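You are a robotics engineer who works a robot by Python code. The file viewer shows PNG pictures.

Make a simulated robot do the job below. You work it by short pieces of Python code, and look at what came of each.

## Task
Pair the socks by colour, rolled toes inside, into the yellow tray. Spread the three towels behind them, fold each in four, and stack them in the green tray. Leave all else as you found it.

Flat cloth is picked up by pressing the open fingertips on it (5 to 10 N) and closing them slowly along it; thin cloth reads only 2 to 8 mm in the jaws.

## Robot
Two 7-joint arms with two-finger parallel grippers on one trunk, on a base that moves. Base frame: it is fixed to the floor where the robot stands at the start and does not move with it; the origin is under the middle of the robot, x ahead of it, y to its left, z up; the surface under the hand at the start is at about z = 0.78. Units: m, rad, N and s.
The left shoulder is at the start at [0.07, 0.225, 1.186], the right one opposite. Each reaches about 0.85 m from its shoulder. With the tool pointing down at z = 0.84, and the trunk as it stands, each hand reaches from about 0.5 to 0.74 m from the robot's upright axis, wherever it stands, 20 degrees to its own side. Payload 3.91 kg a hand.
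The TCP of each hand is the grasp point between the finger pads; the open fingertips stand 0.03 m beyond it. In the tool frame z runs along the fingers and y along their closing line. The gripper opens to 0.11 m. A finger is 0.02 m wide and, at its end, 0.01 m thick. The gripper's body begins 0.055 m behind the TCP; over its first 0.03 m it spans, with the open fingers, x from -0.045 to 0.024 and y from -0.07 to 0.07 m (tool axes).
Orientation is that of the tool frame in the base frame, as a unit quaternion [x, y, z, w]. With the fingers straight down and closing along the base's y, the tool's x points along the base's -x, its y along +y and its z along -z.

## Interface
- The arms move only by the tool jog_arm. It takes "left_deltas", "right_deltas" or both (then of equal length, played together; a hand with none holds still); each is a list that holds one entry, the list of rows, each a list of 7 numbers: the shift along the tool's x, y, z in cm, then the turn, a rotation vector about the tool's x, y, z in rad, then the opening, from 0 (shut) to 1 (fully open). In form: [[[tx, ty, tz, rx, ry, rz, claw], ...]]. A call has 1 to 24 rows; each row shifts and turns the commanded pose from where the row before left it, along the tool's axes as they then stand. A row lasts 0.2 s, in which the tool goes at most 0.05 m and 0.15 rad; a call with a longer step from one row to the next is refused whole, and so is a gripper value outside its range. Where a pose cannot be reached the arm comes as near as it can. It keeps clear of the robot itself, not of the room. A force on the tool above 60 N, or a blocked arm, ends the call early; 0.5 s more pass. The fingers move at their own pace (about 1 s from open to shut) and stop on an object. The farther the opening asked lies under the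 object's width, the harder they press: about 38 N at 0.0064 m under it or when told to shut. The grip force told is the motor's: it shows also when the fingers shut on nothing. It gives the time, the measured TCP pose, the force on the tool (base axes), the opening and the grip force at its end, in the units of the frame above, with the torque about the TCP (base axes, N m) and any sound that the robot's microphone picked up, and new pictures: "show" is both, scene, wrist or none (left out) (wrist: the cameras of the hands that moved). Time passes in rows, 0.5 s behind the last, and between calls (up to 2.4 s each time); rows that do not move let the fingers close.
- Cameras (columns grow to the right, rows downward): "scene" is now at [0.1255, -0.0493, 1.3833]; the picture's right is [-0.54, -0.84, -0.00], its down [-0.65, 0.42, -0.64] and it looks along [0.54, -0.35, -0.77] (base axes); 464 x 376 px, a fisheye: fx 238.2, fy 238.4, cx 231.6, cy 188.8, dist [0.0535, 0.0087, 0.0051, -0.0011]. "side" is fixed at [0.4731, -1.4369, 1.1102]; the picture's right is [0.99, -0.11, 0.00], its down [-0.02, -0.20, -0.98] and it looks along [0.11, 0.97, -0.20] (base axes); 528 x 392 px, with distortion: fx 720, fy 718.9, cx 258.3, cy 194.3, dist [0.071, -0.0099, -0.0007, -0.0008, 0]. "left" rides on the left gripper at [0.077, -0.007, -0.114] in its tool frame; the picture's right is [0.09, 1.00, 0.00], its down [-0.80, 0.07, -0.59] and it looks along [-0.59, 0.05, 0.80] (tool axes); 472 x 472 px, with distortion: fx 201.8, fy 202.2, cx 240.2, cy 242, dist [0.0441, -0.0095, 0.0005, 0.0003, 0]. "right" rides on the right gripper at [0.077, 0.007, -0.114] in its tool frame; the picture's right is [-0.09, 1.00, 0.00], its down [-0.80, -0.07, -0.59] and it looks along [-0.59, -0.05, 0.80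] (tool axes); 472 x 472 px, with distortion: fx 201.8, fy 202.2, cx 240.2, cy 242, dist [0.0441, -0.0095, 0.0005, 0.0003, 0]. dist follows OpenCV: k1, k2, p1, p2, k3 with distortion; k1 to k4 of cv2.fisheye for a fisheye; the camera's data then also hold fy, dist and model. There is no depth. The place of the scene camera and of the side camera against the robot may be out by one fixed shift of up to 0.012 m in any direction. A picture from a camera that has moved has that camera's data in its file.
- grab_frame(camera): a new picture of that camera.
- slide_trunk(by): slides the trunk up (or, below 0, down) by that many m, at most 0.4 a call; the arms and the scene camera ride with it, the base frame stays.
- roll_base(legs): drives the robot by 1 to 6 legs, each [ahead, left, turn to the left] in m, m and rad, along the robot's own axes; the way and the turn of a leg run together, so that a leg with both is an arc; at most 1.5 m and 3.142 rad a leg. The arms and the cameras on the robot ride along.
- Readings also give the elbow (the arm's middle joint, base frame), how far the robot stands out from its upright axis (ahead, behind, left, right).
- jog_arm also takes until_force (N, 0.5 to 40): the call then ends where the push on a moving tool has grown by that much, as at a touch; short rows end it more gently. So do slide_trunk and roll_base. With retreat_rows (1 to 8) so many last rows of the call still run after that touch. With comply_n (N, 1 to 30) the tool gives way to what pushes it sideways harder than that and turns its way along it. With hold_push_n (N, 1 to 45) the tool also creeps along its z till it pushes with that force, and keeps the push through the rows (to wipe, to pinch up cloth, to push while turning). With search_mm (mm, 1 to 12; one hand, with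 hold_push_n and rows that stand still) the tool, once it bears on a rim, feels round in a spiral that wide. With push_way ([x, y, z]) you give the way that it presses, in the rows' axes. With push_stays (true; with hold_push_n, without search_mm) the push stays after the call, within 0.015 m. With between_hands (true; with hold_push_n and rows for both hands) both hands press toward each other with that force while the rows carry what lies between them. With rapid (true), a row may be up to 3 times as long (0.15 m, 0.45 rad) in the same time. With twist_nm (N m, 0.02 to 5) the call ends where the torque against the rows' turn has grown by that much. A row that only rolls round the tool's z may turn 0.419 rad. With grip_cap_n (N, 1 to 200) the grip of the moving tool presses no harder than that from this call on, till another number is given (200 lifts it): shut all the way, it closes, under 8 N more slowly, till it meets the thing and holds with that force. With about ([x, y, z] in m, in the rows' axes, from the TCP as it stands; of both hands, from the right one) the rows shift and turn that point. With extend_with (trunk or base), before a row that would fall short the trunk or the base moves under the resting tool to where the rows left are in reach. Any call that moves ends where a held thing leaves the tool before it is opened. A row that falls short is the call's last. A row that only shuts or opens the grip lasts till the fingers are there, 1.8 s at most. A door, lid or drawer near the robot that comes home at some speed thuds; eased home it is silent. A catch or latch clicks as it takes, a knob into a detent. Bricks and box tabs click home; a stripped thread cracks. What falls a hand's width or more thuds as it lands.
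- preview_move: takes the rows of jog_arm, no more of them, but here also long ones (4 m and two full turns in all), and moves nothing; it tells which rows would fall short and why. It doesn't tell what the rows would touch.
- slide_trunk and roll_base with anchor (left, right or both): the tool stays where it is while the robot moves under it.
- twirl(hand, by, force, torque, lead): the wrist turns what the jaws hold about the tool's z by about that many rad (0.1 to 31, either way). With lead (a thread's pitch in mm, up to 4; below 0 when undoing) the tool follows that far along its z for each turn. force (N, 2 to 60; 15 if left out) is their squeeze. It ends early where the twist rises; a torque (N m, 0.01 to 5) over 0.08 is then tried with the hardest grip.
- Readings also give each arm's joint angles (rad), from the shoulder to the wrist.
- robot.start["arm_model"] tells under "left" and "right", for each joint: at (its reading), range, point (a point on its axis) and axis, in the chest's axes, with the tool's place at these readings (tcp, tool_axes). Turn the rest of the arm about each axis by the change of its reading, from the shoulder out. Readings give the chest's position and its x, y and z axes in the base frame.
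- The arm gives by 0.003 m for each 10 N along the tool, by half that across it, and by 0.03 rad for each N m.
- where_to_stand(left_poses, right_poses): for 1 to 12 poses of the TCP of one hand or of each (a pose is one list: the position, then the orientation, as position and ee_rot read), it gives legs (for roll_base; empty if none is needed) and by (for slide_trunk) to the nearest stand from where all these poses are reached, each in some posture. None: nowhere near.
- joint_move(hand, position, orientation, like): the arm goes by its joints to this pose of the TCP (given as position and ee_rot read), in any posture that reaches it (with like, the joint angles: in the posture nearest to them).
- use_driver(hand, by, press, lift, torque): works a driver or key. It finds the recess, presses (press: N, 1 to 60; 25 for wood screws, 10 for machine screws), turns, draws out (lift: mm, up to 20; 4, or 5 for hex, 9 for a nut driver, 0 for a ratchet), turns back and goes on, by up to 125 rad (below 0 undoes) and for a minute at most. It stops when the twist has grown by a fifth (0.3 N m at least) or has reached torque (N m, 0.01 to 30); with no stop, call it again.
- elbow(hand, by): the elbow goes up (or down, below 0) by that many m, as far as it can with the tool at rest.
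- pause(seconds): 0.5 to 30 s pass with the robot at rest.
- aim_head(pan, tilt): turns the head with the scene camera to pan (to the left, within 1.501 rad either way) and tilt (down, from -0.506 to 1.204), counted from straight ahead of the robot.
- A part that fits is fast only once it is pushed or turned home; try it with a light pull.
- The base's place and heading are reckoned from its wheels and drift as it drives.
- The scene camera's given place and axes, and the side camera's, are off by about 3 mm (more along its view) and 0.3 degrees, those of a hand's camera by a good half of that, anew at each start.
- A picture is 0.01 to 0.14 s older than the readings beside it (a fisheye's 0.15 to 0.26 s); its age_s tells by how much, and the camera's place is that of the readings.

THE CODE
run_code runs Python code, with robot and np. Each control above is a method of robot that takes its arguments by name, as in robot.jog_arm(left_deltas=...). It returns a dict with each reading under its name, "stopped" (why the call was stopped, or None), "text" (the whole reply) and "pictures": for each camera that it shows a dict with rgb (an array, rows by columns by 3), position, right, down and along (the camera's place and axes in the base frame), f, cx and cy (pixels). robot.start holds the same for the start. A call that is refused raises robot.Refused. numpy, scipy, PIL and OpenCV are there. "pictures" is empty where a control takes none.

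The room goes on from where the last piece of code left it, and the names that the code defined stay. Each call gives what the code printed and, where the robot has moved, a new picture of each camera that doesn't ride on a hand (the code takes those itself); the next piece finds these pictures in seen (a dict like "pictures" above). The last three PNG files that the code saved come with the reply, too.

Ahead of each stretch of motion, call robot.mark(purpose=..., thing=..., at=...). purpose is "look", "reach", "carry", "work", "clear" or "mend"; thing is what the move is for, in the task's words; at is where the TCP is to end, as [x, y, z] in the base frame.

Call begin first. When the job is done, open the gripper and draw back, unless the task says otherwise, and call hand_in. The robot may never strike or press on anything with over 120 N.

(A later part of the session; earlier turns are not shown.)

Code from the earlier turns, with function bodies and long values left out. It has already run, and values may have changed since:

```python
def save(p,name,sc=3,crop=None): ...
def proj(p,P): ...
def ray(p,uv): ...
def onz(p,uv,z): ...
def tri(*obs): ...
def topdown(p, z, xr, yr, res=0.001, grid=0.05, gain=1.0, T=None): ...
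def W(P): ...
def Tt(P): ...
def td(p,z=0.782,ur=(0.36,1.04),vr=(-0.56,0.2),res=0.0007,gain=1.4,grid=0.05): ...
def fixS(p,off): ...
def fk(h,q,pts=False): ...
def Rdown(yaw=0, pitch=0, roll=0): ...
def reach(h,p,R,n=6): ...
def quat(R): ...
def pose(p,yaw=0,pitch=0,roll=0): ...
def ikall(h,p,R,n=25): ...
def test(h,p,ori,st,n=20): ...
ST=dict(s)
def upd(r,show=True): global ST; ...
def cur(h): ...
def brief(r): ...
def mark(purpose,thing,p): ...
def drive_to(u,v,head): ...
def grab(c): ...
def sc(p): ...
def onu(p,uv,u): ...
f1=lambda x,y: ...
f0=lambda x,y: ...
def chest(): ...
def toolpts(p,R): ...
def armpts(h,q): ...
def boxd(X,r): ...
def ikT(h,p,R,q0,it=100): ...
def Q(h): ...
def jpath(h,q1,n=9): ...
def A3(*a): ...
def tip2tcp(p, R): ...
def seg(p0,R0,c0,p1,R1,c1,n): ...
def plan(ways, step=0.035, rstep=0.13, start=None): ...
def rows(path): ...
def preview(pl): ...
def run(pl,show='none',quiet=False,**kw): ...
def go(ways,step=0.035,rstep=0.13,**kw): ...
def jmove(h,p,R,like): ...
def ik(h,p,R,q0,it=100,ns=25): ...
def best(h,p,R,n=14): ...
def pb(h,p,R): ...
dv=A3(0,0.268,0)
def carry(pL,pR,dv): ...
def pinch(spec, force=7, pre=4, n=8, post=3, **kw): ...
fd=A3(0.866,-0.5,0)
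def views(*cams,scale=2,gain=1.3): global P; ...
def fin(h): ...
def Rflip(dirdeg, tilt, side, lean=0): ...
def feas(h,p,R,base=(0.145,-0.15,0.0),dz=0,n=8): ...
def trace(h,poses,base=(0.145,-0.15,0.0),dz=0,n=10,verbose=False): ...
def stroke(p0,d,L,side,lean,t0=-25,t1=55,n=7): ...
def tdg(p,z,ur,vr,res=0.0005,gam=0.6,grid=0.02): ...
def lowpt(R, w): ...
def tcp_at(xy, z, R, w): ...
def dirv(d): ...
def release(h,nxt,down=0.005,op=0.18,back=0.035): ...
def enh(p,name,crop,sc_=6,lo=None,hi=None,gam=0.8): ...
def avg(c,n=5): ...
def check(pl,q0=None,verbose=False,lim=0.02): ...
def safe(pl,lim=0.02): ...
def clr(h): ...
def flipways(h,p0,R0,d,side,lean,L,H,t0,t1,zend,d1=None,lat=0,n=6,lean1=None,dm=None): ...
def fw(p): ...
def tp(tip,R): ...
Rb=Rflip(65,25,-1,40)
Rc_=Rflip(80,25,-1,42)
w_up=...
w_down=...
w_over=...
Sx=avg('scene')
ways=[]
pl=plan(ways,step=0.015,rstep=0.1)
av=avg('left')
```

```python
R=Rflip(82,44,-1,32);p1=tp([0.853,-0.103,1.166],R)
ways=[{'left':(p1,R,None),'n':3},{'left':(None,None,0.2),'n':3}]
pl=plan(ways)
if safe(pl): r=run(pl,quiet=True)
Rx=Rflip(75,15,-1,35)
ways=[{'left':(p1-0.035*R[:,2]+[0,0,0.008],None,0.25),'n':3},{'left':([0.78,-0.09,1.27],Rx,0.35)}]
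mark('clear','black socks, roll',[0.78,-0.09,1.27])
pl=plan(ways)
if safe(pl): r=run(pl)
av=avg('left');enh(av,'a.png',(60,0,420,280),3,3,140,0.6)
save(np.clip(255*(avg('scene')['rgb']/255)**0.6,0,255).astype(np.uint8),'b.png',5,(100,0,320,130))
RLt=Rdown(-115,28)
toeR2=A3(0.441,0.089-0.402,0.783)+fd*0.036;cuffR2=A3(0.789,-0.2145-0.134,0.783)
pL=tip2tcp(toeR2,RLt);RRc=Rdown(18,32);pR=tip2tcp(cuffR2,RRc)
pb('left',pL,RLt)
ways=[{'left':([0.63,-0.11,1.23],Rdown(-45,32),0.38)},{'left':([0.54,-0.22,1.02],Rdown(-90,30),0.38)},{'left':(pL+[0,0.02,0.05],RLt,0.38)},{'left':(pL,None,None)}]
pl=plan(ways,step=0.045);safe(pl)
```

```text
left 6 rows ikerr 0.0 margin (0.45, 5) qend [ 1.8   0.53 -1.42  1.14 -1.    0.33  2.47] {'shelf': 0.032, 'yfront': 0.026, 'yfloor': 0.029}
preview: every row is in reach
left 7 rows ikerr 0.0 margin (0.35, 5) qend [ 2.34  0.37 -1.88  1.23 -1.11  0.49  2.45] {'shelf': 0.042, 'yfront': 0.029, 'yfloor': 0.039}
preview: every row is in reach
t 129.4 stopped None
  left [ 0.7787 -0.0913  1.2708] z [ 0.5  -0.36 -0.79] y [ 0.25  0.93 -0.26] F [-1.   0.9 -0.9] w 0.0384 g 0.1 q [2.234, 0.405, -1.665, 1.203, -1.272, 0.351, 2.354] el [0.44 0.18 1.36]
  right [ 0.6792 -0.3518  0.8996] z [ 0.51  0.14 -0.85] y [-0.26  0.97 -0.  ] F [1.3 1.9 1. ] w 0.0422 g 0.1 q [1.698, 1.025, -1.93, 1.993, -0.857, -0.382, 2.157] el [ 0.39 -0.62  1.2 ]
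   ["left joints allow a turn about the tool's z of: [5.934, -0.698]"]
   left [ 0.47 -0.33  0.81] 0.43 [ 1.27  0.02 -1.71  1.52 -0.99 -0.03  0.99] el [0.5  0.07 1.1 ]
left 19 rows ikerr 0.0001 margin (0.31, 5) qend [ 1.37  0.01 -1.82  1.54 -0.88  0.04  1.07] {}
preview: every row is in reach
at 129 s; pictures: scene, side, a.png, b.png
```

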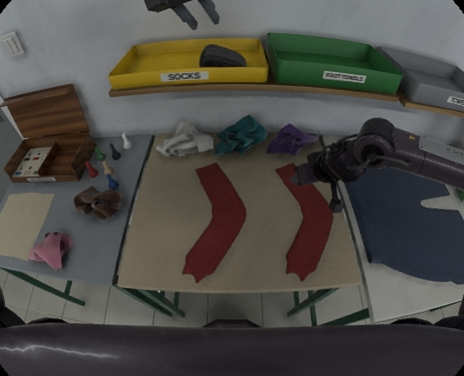

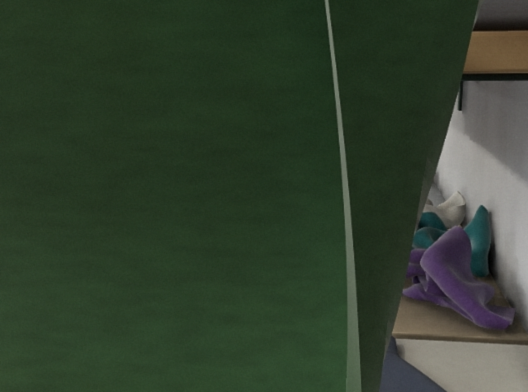

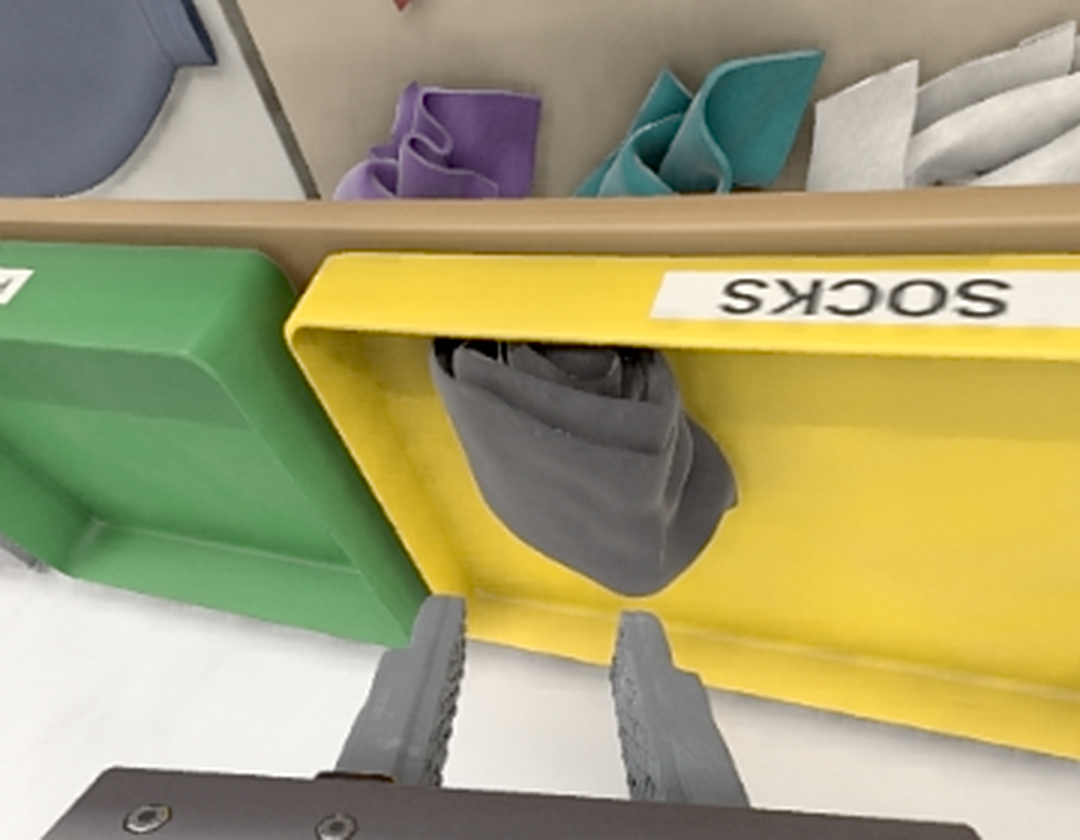

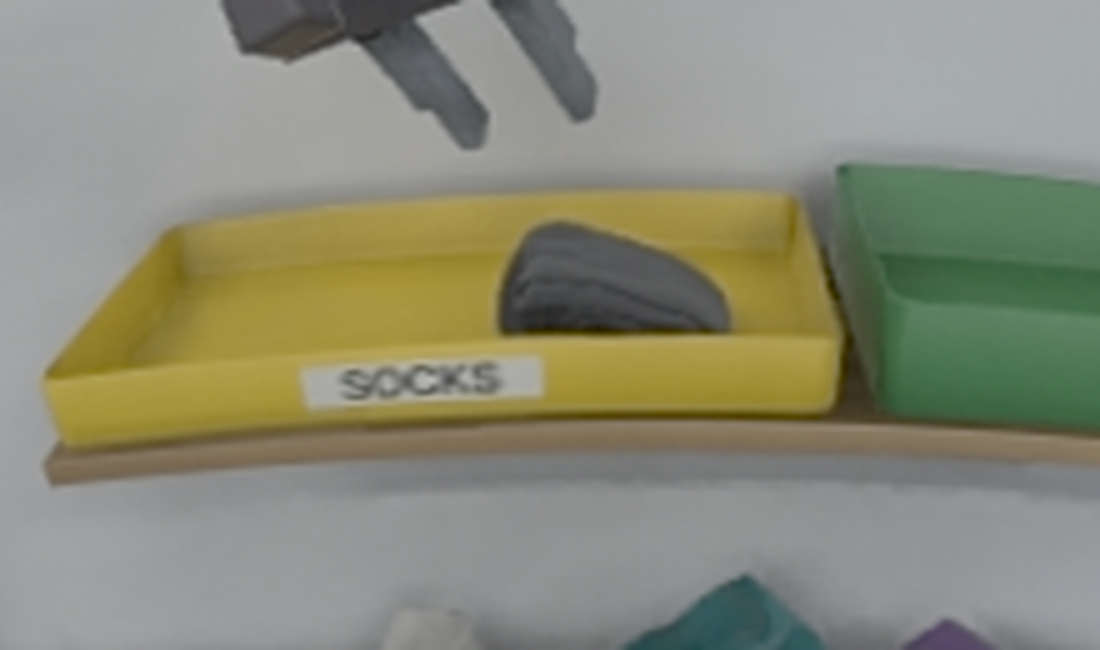

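```python
RLt=Rdown(-120,28);pL=tip2tcp(toeR2,RLt);up=A3(0,0,0.002)
ways=[{'left':([0.63,-0.11,1.23],Rdown(-45,32),0.33)},{'left':([0.54,-0.22,1.02],Rdown(-90,30),0.33)},{'left':(pL+[0,0.015,0.04],RLt,0.33),'right':(pR+[-0.025,-0.003,0.03],RRc,0.36)},{'left':(pL+up,None,None),'right':(pR+up,None,None),'n':4}]
def carry2(pL,pR):
    W_=[]
    for dr_,dl in [((-0.02,0.005,0.05),(-0.005,0.005,0.05)),((-0.05,0.05,0.11),(-0.03,0.055,0.11)),((-0.055,0.11,0.135),(-0.035,0.11,0.135)),((-0.05,0.16,0.135),(-0.03,0.16,0.135))]:
        W_.append({'left':(pL+dl,None,None),'right':(pR+dr_,None,None)})
    eL=pL+dv+[-0.002,-0.005,0.003];eR=pR+dv+[-0.002,-0.005,0.003]
    for dr_,dl in [((-0.025,-0.062,0.11),(-0.012,-0.062,0.11)),((-0.005,-0.03,0.07),(0,-0.03,0.07)),((0,-0.008,0.03),(0,-0.008,0.03))]:
        W_.append({'left':(eL+dl,None,None),'right':(eR+dr_,None,None),'step':0.02})
    W_.append({'left':(eL,None,None),'right':(eR,None,None),'n':3})
    return W_
pl=plan(ways+carry2(pL+fd*0.014,pR),step=0.045)
if safe(pl):
    mark('reach','red sock',pL)
    go(ways,step=0.04,quiet=True)
    mark('work','red sock',pL+fd*0.014)
    r=pinch({'left':fd*0.014,'right':(0,0,0)},pre=3,n=7)
    views('left','right')
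```

```text
left 41 rows ikerr 0.0001 margin (0.31, 5) qend [ 1.41  0.81 -1.86  1.99 -0.96  0.14  0.62] {}
right 41 rows ikerr 0.0001 margin (0.37, 5) qend [ 1.1   0.1  -1.31  1.05 -0.86 -0.71  1.75] {'shelf': 0.023, 'yfront': 0.033, 'yright': 0.047, 'yfloor': 0.033}
preview: every row is in reach
t 137.8 stopped None
  left [ 0.4868 -0.3334  0.813 ] z [-0.23 -0.41 -0.88] y [ 0.87 -0.5   0.  ] F [-1.1  2.7  7.1] w 0.0034 g 4.6 q [1.587, -0.096, -2.063, 1.515, -0.627, 0.251, 1.166] el [0.51 0.03 1.18]
  right [ 0.7826 -0.3489  0.8129] z [ 0.51  0.16 -0.85] y [-0.3   0.95  0.  ] F [-0.4  0.5  6.9] w 0.0047 g 5.6 q [1.497, 0.735, -1.96, 1.449, -0.606, -0.22, 1.927] el [ 0.45 -0.56  1.16]
   ["left joints allow a turn about the tool's z of: [1.92, -2.443]", "right joints allow a turn about the tool's z of: [2.967, -5.236]"]
at 138 s; pictures: scene, side, a.png, b.png
```

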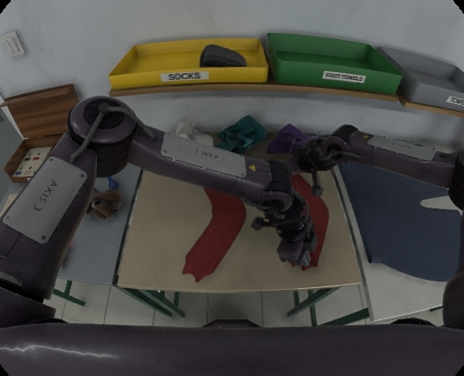

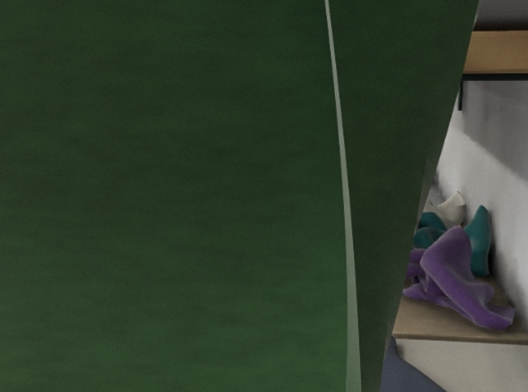

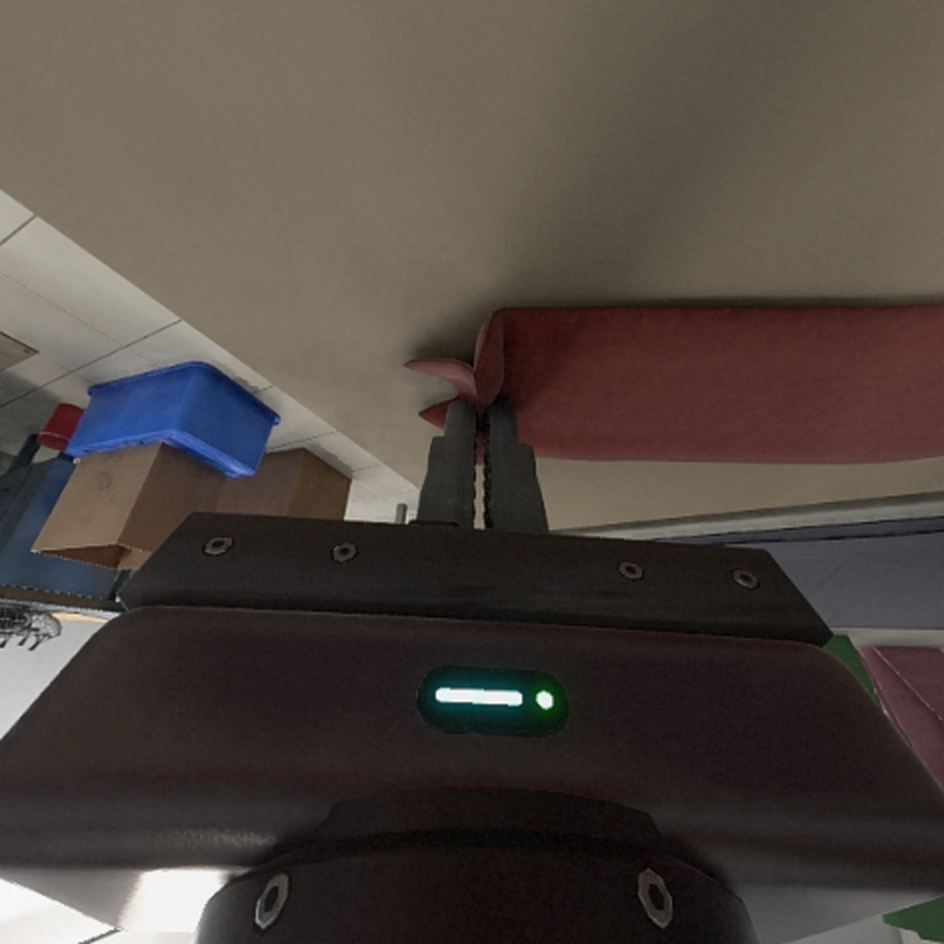

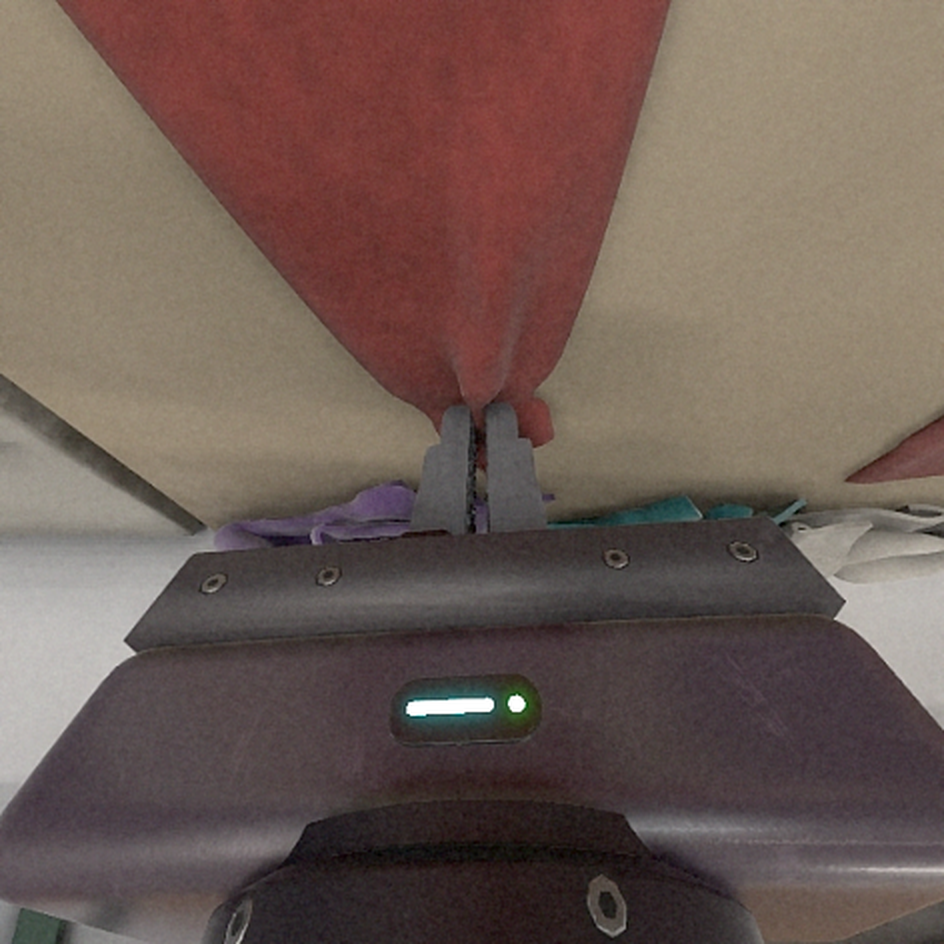

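```python
gL=cur('left')[0];gR=cur('right')[0]
ways=carry2(gL,gR)
# keep the far wrist a little further from the shelf
for k in(1,2,3): ways[k]['right']=(ways[k]['right'][0]+[-0.008,0,0],None,None)
ways[4]['right']=(ways[4]['right'][0]+[-0.01,0,0],None,None)
pl=plan(ways,step=0.03)
mark('carry','red sock',gL+dv)
if safe(pl): r=run(pl)
views('left','right')
```

```text
left 22 rows ikerr 0.0001 margin (0.36, 2) qend [ 1.4   0.81 -1.85  1.99 -0.96  0.14  0.61] {}
right 22 rows ikerr 0.0001 margin (0.39, 5) qend [ 1.09  0.1  -1.3   1.04 -0.86 -0.72  1.74] {'shelf': 0.023, 'yfront': 0.033, 'yright': 0.048, 'yfloor': 0.033}
preview: every row is in reach
t 142.8 stopped None
  left [ 0.4858 -0.0691  0.815 ] z [-0.23 -0.41 -0.88] y [ 0.87 -0.5   0.  ] F [0.  0.4 1.8] w 0.0031 g 4.0 q [1.677, 0.735, -2.194, 2.028, -0.712, 0.211, 0.712] el [0.45 0.27 1.2 ]
  right [ 0.7792 -0.0842  0.8153] z [ 0.51  0.17 -0.85] y [-0.31  0.95  0.  ] F [-1.  -0.4  7.7] w 0.0043 g 5.2 q [1.445, 0.038, -1.899, 1.082, -0.792, -0.337, 2.26] el [ 0.51 -0.37  1.14]
   ["left joints allow a turn about the tool's z of: [3.84, -2.443]", "right joints allow a turn about the tool's z of: [2.618, -5.76]"]
at 143 s; pictures: scene, side, a.png, b.png
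```

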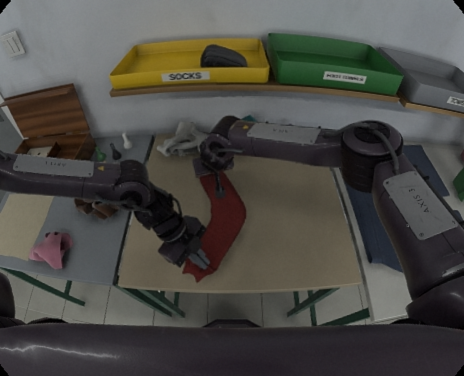

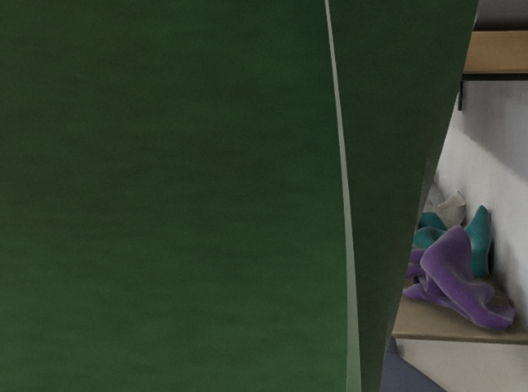

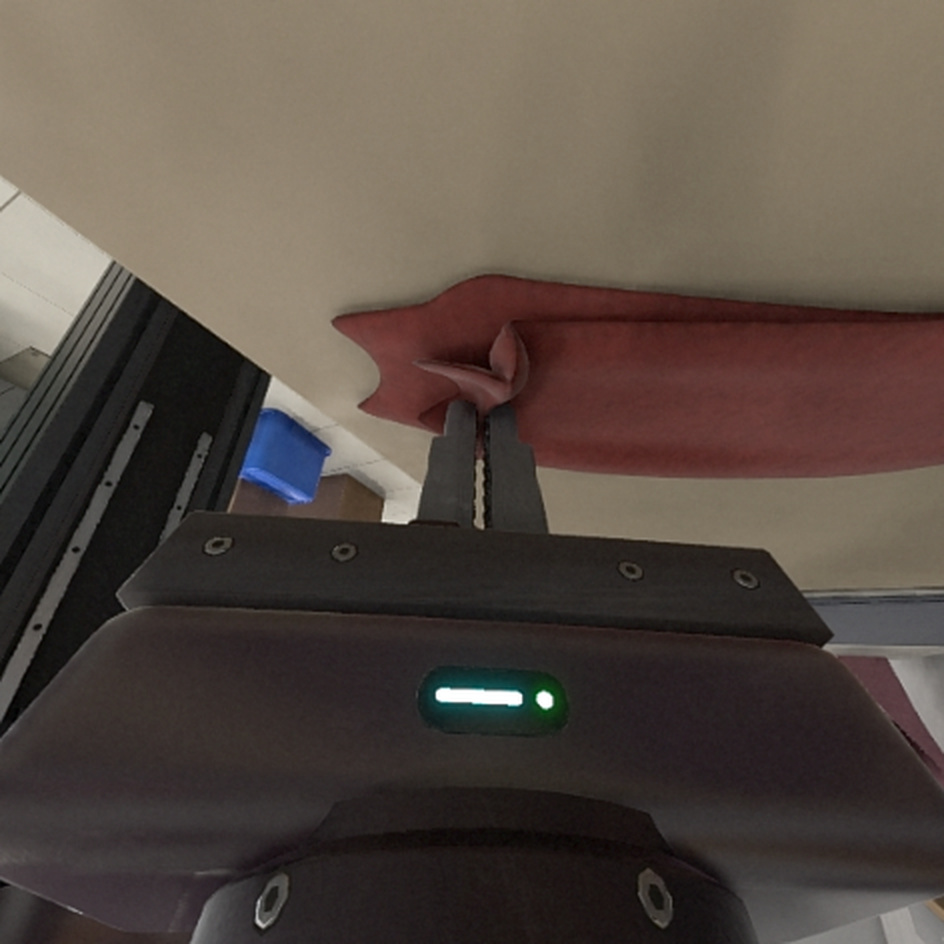

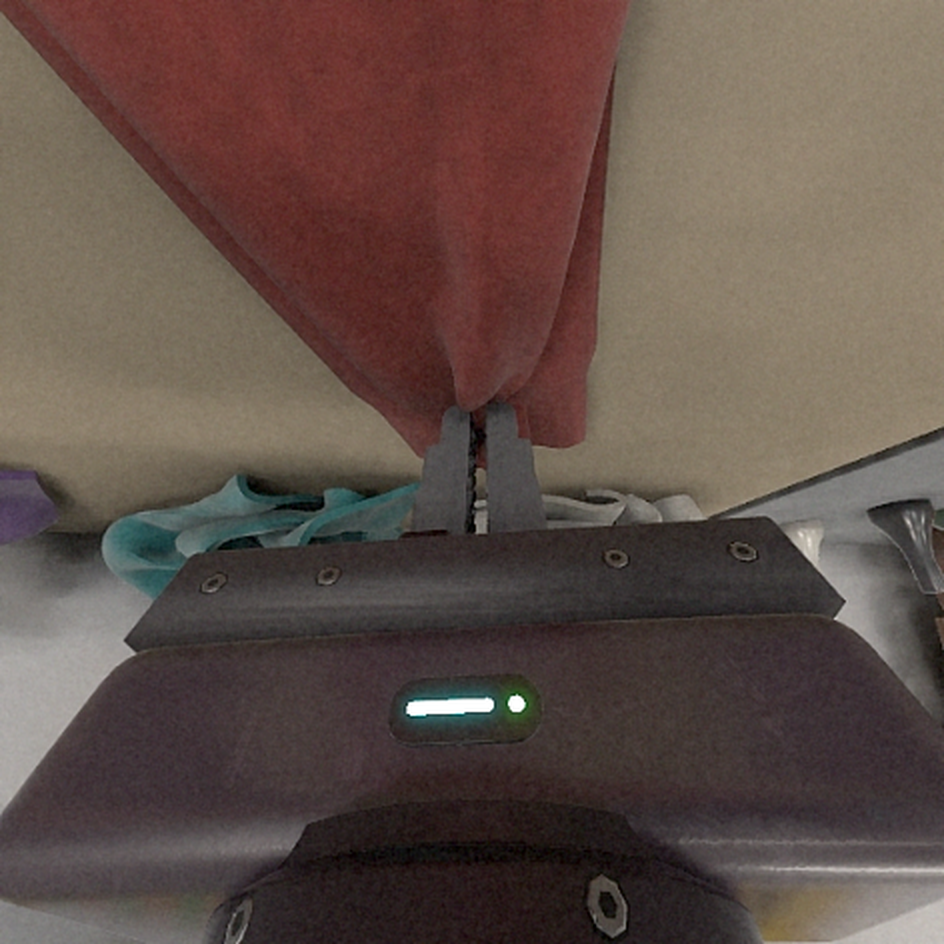

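```python
pl_,_=cur('left');pr_,_=cur('right')
T0=A3(0.441,0.089-0.134,0.784)
a=pl_+[0.001,0.007,-0.0022]
mark('clear','red sock',a+[0,0.15,0.09])
r=go([{'left':(pl_+[0.001,0.007,0],None,None),'right':(pr_+[0,0,-0.0012],None,None),'n':2},{'left':(a,None,None),'n':1},
      {'left':(a-fd*0.018,None,0.37),'right':(None,None,0.40),'n':6},{'n':1},
      {'left':(a-fd*0.022+[0,0.005,0.03],None,None),'right':(pr_+[-0.02,0,0.035],None,None),'n':3}],quiet=True)
R1_=Rflip(-30,-2,1,27);pre=tcp_at(T0+fd*0.03,0.83,R1_,0.035)
RLw=Rflip(-22,-5,-1,30);wl=A3(0.54,0.08,0.90)
ways=[{'left':([0.50,0.02,0.89],None,0.4),'right':([0.68,-0.11,0.885],Rdown(30,30),0.35)},{'left':(wl,RLw,0.4),'right':([0.56,-0.10,0.88],Rdown(50,28),0.32)},{'right':(pre,R1_,0.32)}]
pl=plan(ways,step=0.04)
mark('reach','red socks, toes',pre)
if safe(pl): r=run(pl)
av=avg('right');enh(av,'a.png',(40,40,400,280),3,3,150,0.7);tdg(av,0.784,(0.40,0.66),(-0.2,0.02),res=0.0003,gam=0.8).save('b.png')
avl=avg('left');enh(avl,'c.png',(40,40,472,280),2.5,3,150,0.7)
```

```text
left 10 rows ikerr 0.0001 margin (0.34, 5) qend [ 1.65  1.25 -1.85  1.98 -1.12  0.41  0.36] {}
right 10 rows ikerr 0.0001 margin (0.38, 4) qend [ 1.48  0.26 -1.82  2.13 -1.03 -0.57  2.25] {}
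preview: every row is in reach
t 149.5 stopped None
  left [0.5397 0.0797 0.8995] z [-0.12 -0.49 -0.86] y [ 0.92 -0.37  0.08] F [-0.8  2.3 -1.7] w 0.044 g 0.0 q [1.939, 1.23, -2.178, 2.007, -1.011, 0.459, 0.398] el [0.33 0.36 1.22]
  right [ 0.4633 -0.0625  0.8618] z [ 0.26  0.37 -0.89] y [-0.86  0.51 -0.04] F [0.9 1.8 1.1] w 0.0347 g 0.1 q [1.592, 0.199, -1.902, 2.136, -0.965, -0.527, 2.325] el [ 0.51 -0.41  1.19]
   ["left joints allow a turn about the tool's z of: [3.491, -2.618]", "right joints allow a turn about the tool's z of: [0.873, -3.665]"]
at 150 s; pictures: scene, side, a.png, b.png, c.png
```

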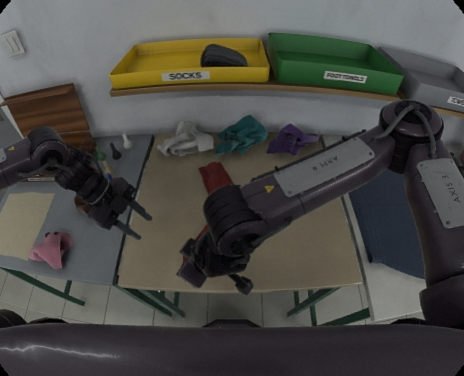

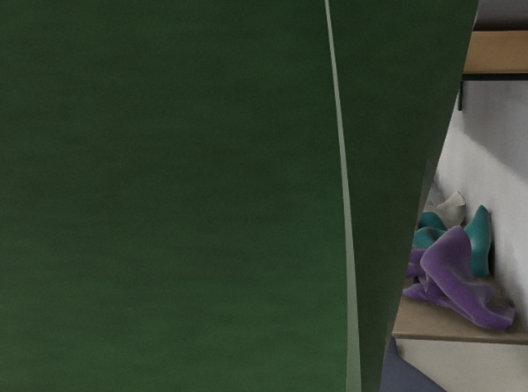

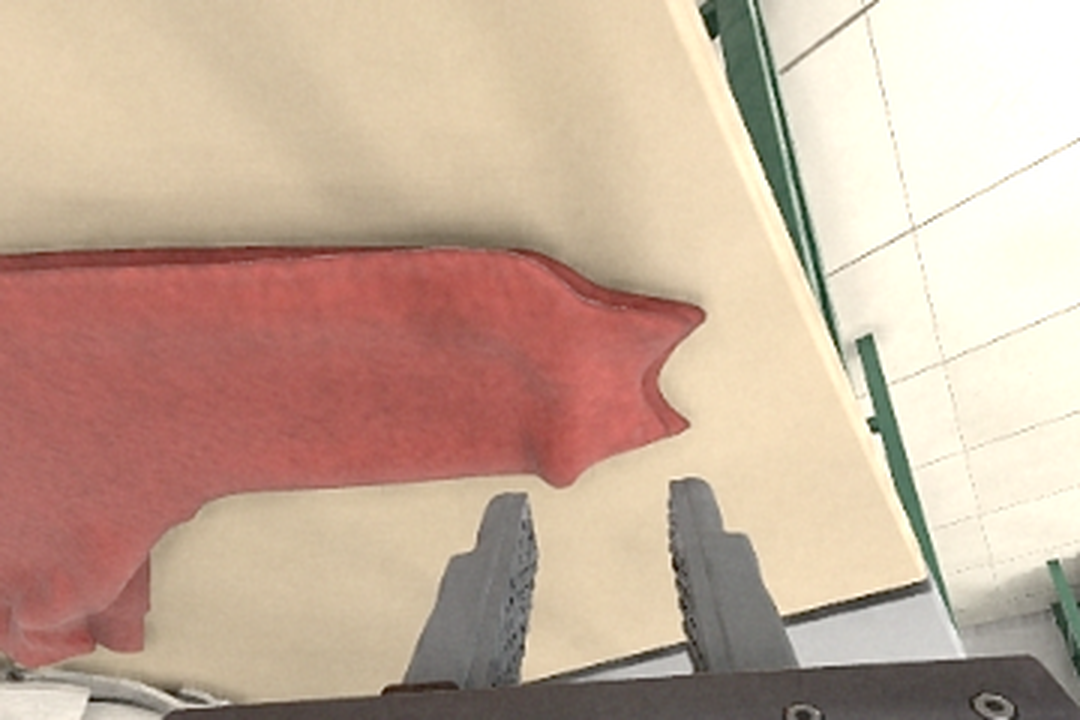

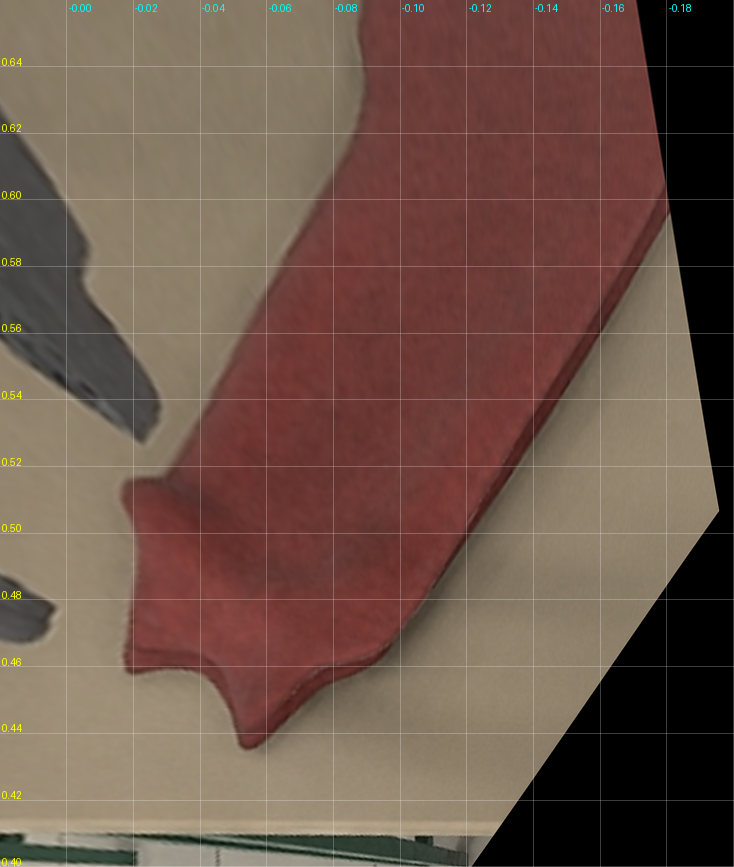

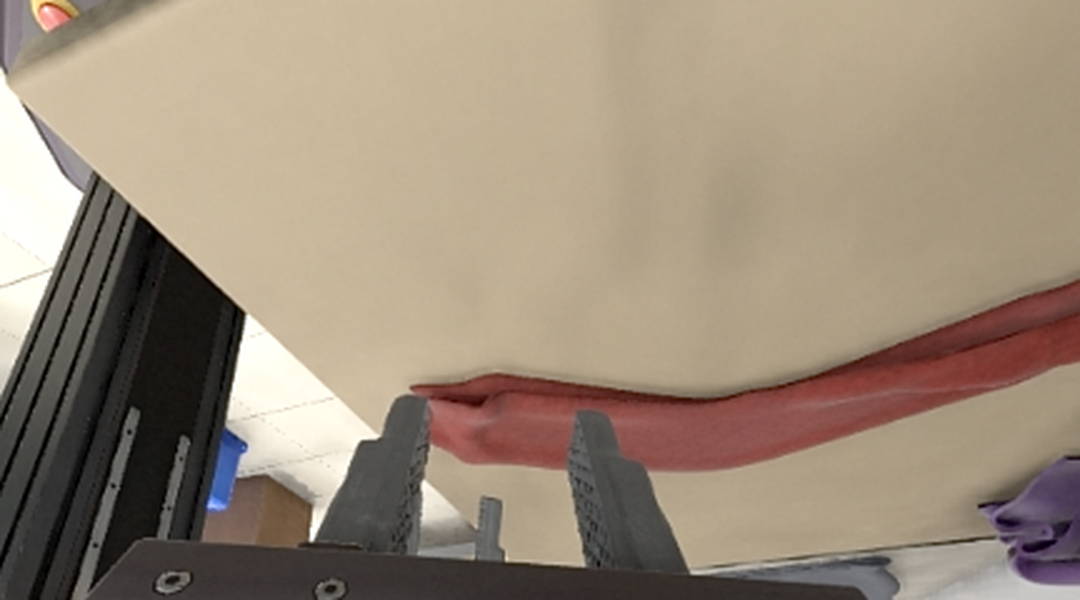

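```python
T0=A3(0.4475,-0.037,0.784)
R1_=Rflip(-31,-1,1,27);w=0.032
g=tcp_at(T0+fd*0.032,0.785,R1_,w);sh=fd*0.013
ways=[{'right':(g+[0,0,0.002],R1_,w/0.11),'n':4}]
fw=lambda p:flipways('right',p,R1_,-31,1,27,0.05,0.024,-1,48,0.803,n=8)
pl=plan(ways+[{'right':(g+sh,None,0)}]+fw(g+sh))
if safe(pl):
    mark('reach','red socks, toes',g)
    go(ways,quiet=True)
    mark('work','red socks, toes',g+sh)
    r=pinch({'right':sh},force=8,pre=3,n=7)
    av=avg('right');enh(av,'a.png',(100,80,360,260),4,3,150,0.7)
    if ST['right_gripper_width']>0.004:
        p0,_=cur('right');ways=fw(p0);pl=plan(ways,step=0.02)
        mark('work','red socks, roll',ways[-1]['right'][0])
        if safe(pl): r=run(pl)
        av=avg('right');enh(av,'b.png',(100,80,360,280),4,3,150,0.7)
        avl=avg('left');enh(avl,'c.png',(140,130,330,260),6,3,150,0.7)
```

```text
right 13 rows ikerr 0.0 margin (0.41, 4) qend [ 1.15  0.56 -1.62  1.57 -0.81  0.46  1.75] {'table': 0.014}
preview: every row is in reach
t 153.8 stopped None
  left [0.5393 0.0795 0.8997] z [-0.12 -0.49 -0.86] y [ 0.92 -0.37  0.08] F [-0.8  2.3 -1.7] w 0.044 g 0.1 q [1.939, 1.229, -2.178, 2.005, -1.009, 0.461, 0.398] el [0.33 0.35 1.22]
  right [ 0.4839 -0.0629  0.8144] z [ 0.25  0.39 -0.89] y [-0.86  0.51 -0.02] F [-2.   4.2  7.5] w 0.0034 g 38.5 q [1.494, 0.234, -1.993, 2.016, -0.792, -0.555, 2.115] el [ 0.51 -0.42  1.16]
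   ["right joints allow a turn about the tool's z of: [4.189, -2.967]"]
at 154 s; pictures: scene, side, a.png
```

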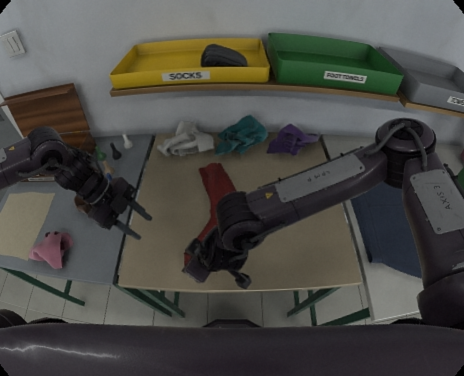

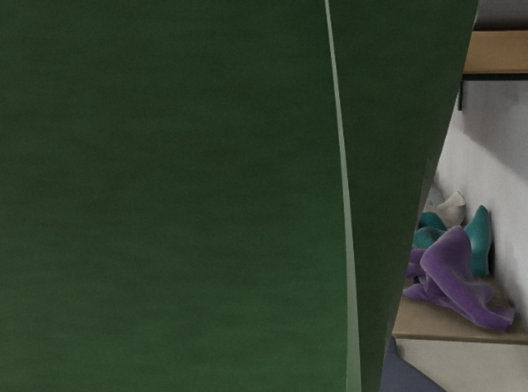

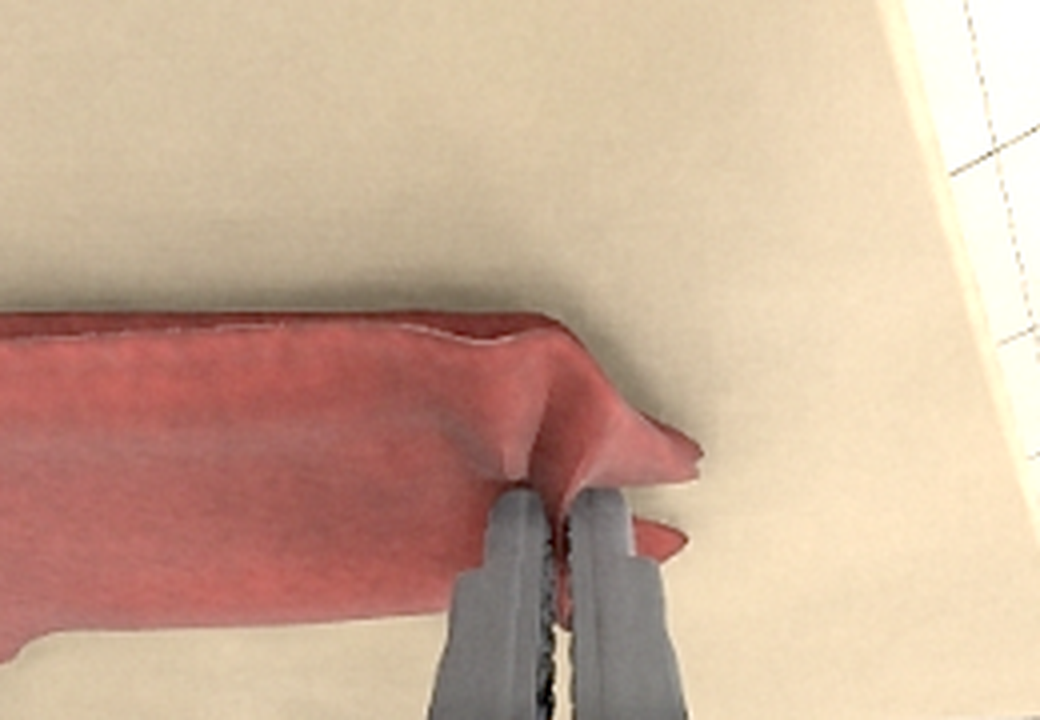

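```python
p0,_=cur('right');ways=fw(p0)
mark('work','red socks, roll',ways[-1]['right'][0])
pl=plan(ways[:4],step=0.02)
if safe(pl): r=run(pl)
av=avg('right');enh(av,'a.png',(100,80,360,280),4,3,150,0.7)
avl=avg('left');enh(avl,'b.png',(140,130,330,260),6,3,150,0.7)
```

```text
right 4 rows ikerr 0.0001 margin (0.51, 4) qend [ 1.26  0.55 -1.65  1.9  -0.85 -0.07  1.86] {}
preview: every row is in reach
t 155.6 stopped None
  left [0.5398 0.0796 0.8996] z [-0.12 -0.49 -0.86] y [ 0.92 -0.37  0.08] F [-0.7  1.9 -1.6] w 0.044 g 0.1 q [1.941, 1.232, -2.178, 2.007, -1.011, 0.459, 0.398] el [0.33 0.36 1.22]
  right [ 0.5155 -0.0824  0.8404] z [-0.07  0.57 -0.82] y [-0.78  0.47  0.4 ] F [-1.   0.6  0.6] w 0.0031 g 37.9 q [1.477, 0.501, -1.909, 1.925, -0.651, -0.007, 1.976] el [ 0.49 -0.5   1.16]
   ["right joints allow a turn about the tool's z of: [1.222, -5.236]"]
at 157 s; pictures: scene, side, a.png, b.png
```

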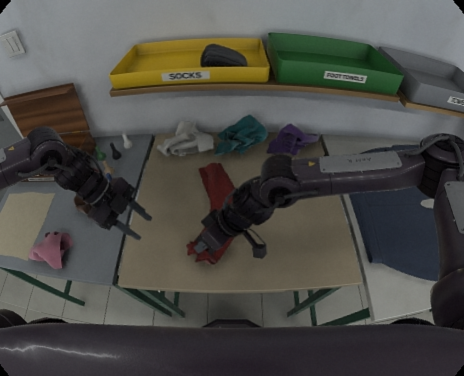

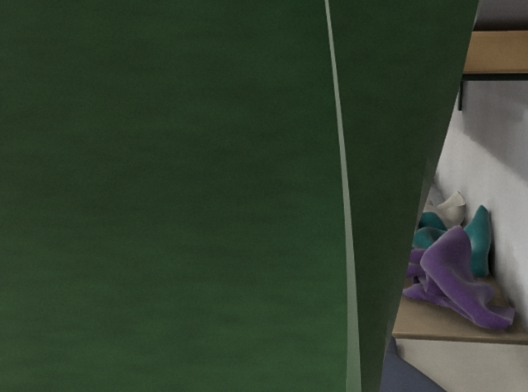

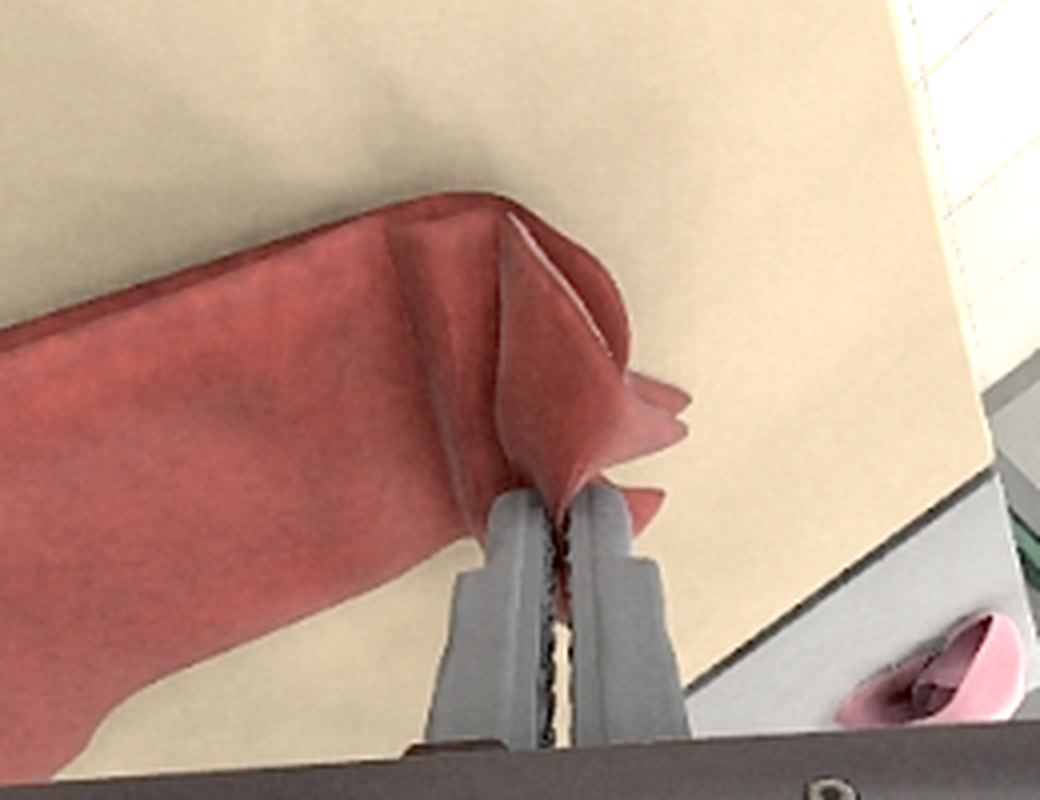

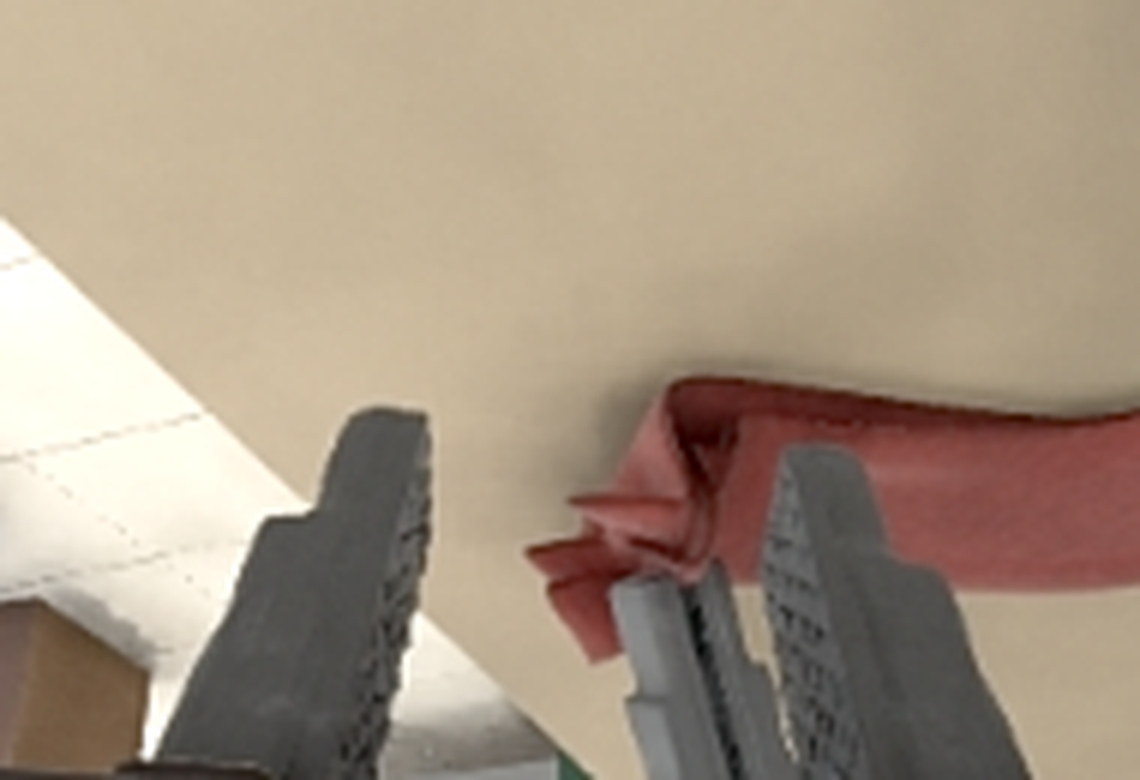

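```python
pl=plan(ways[4:],step=0.02)
if safe(pl): r=run(pl,quiet=True)
avl=avg('left');enh(avl,'b.png',(140,130,330,260),6,3,150,0.7)
p0,R0_=cur('right')
Rn=Rflip(-30,0,1,27);nx=tcp_at(T0+fd*0.085,0.838,Rn,0.04)
mark('clear','red socks, roll',nx)
ways=[{'right':(p0+[0,0,-0.004]+fd*0.003,None,None),'n':1},{'right':(None,None,0.16),'n':3},{'right':(p0+fd*0.022+[0,0,0.0]-0.012*R0_[:,2],None,0.18),'n':3},{'right':(p0+fd*0.015+[0,0,0.03],Rflip(-30,30,1,27),0.25)},{'right':(nx,Rn,0.35)}]
pl=plan(ways)
if safe(pl): r=run(pl)
av=avg('right');enh(av,'a.png',(80,50,360,240),4,3,150,0.7);tdg(av,0.79,(0.44,0.66),(-0.2,0.02),res=0.0003,gam=0.8).save('c.png')
avl=avg('left');enh(avl,'b.png',(140,130,330,260),6,3,150,0.7)
```

```text
right 4 rows ikerr 0.0 margin (0.66, 4) qend [ 1.18  0.56 -1.67  1.57 -0.77  0.47  1.77] {'table': 0.014}
preview: every row is in reach
right 15 rows ikerr 0.0 margin (0.46, 4) qend [ 1.45  0.42 -1.75  2.05 -0.99 -0.43  2.02] {'table': 0.011}
preview: every row is in reach
t 161.9 stopped None
  left [0.5394 0.0802 0.8995] z [-0.12 -0.49 -0.86] y [ 0.92 -0.37  0.08] F [-1.2  2.4 -2.4] w 0.044 g 0.0 q [1.939, 1.23, -2.178, 2.007, -1.011, 0.459, 0.398] el [0.33 0.36 1.22]
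  right [ 0.5192 -0.0832  0.8695] z [ 0.23  0.4  -0.89] y [-0.86  0.5   0.  ] F [ 1.7  0.8 -0.2] w 0.0387 g 0.1 q [1.639, 0.356, -1.922, 2.072, -0.845, -0.37, 2.115] el [ 0.5  -0.46  1.2 ]
   ["right joints allow a turn about the tool's z of: [1.047, -5.585]"]
at 162 s; pictures: scene, side, a.png, c.png, b.png
```

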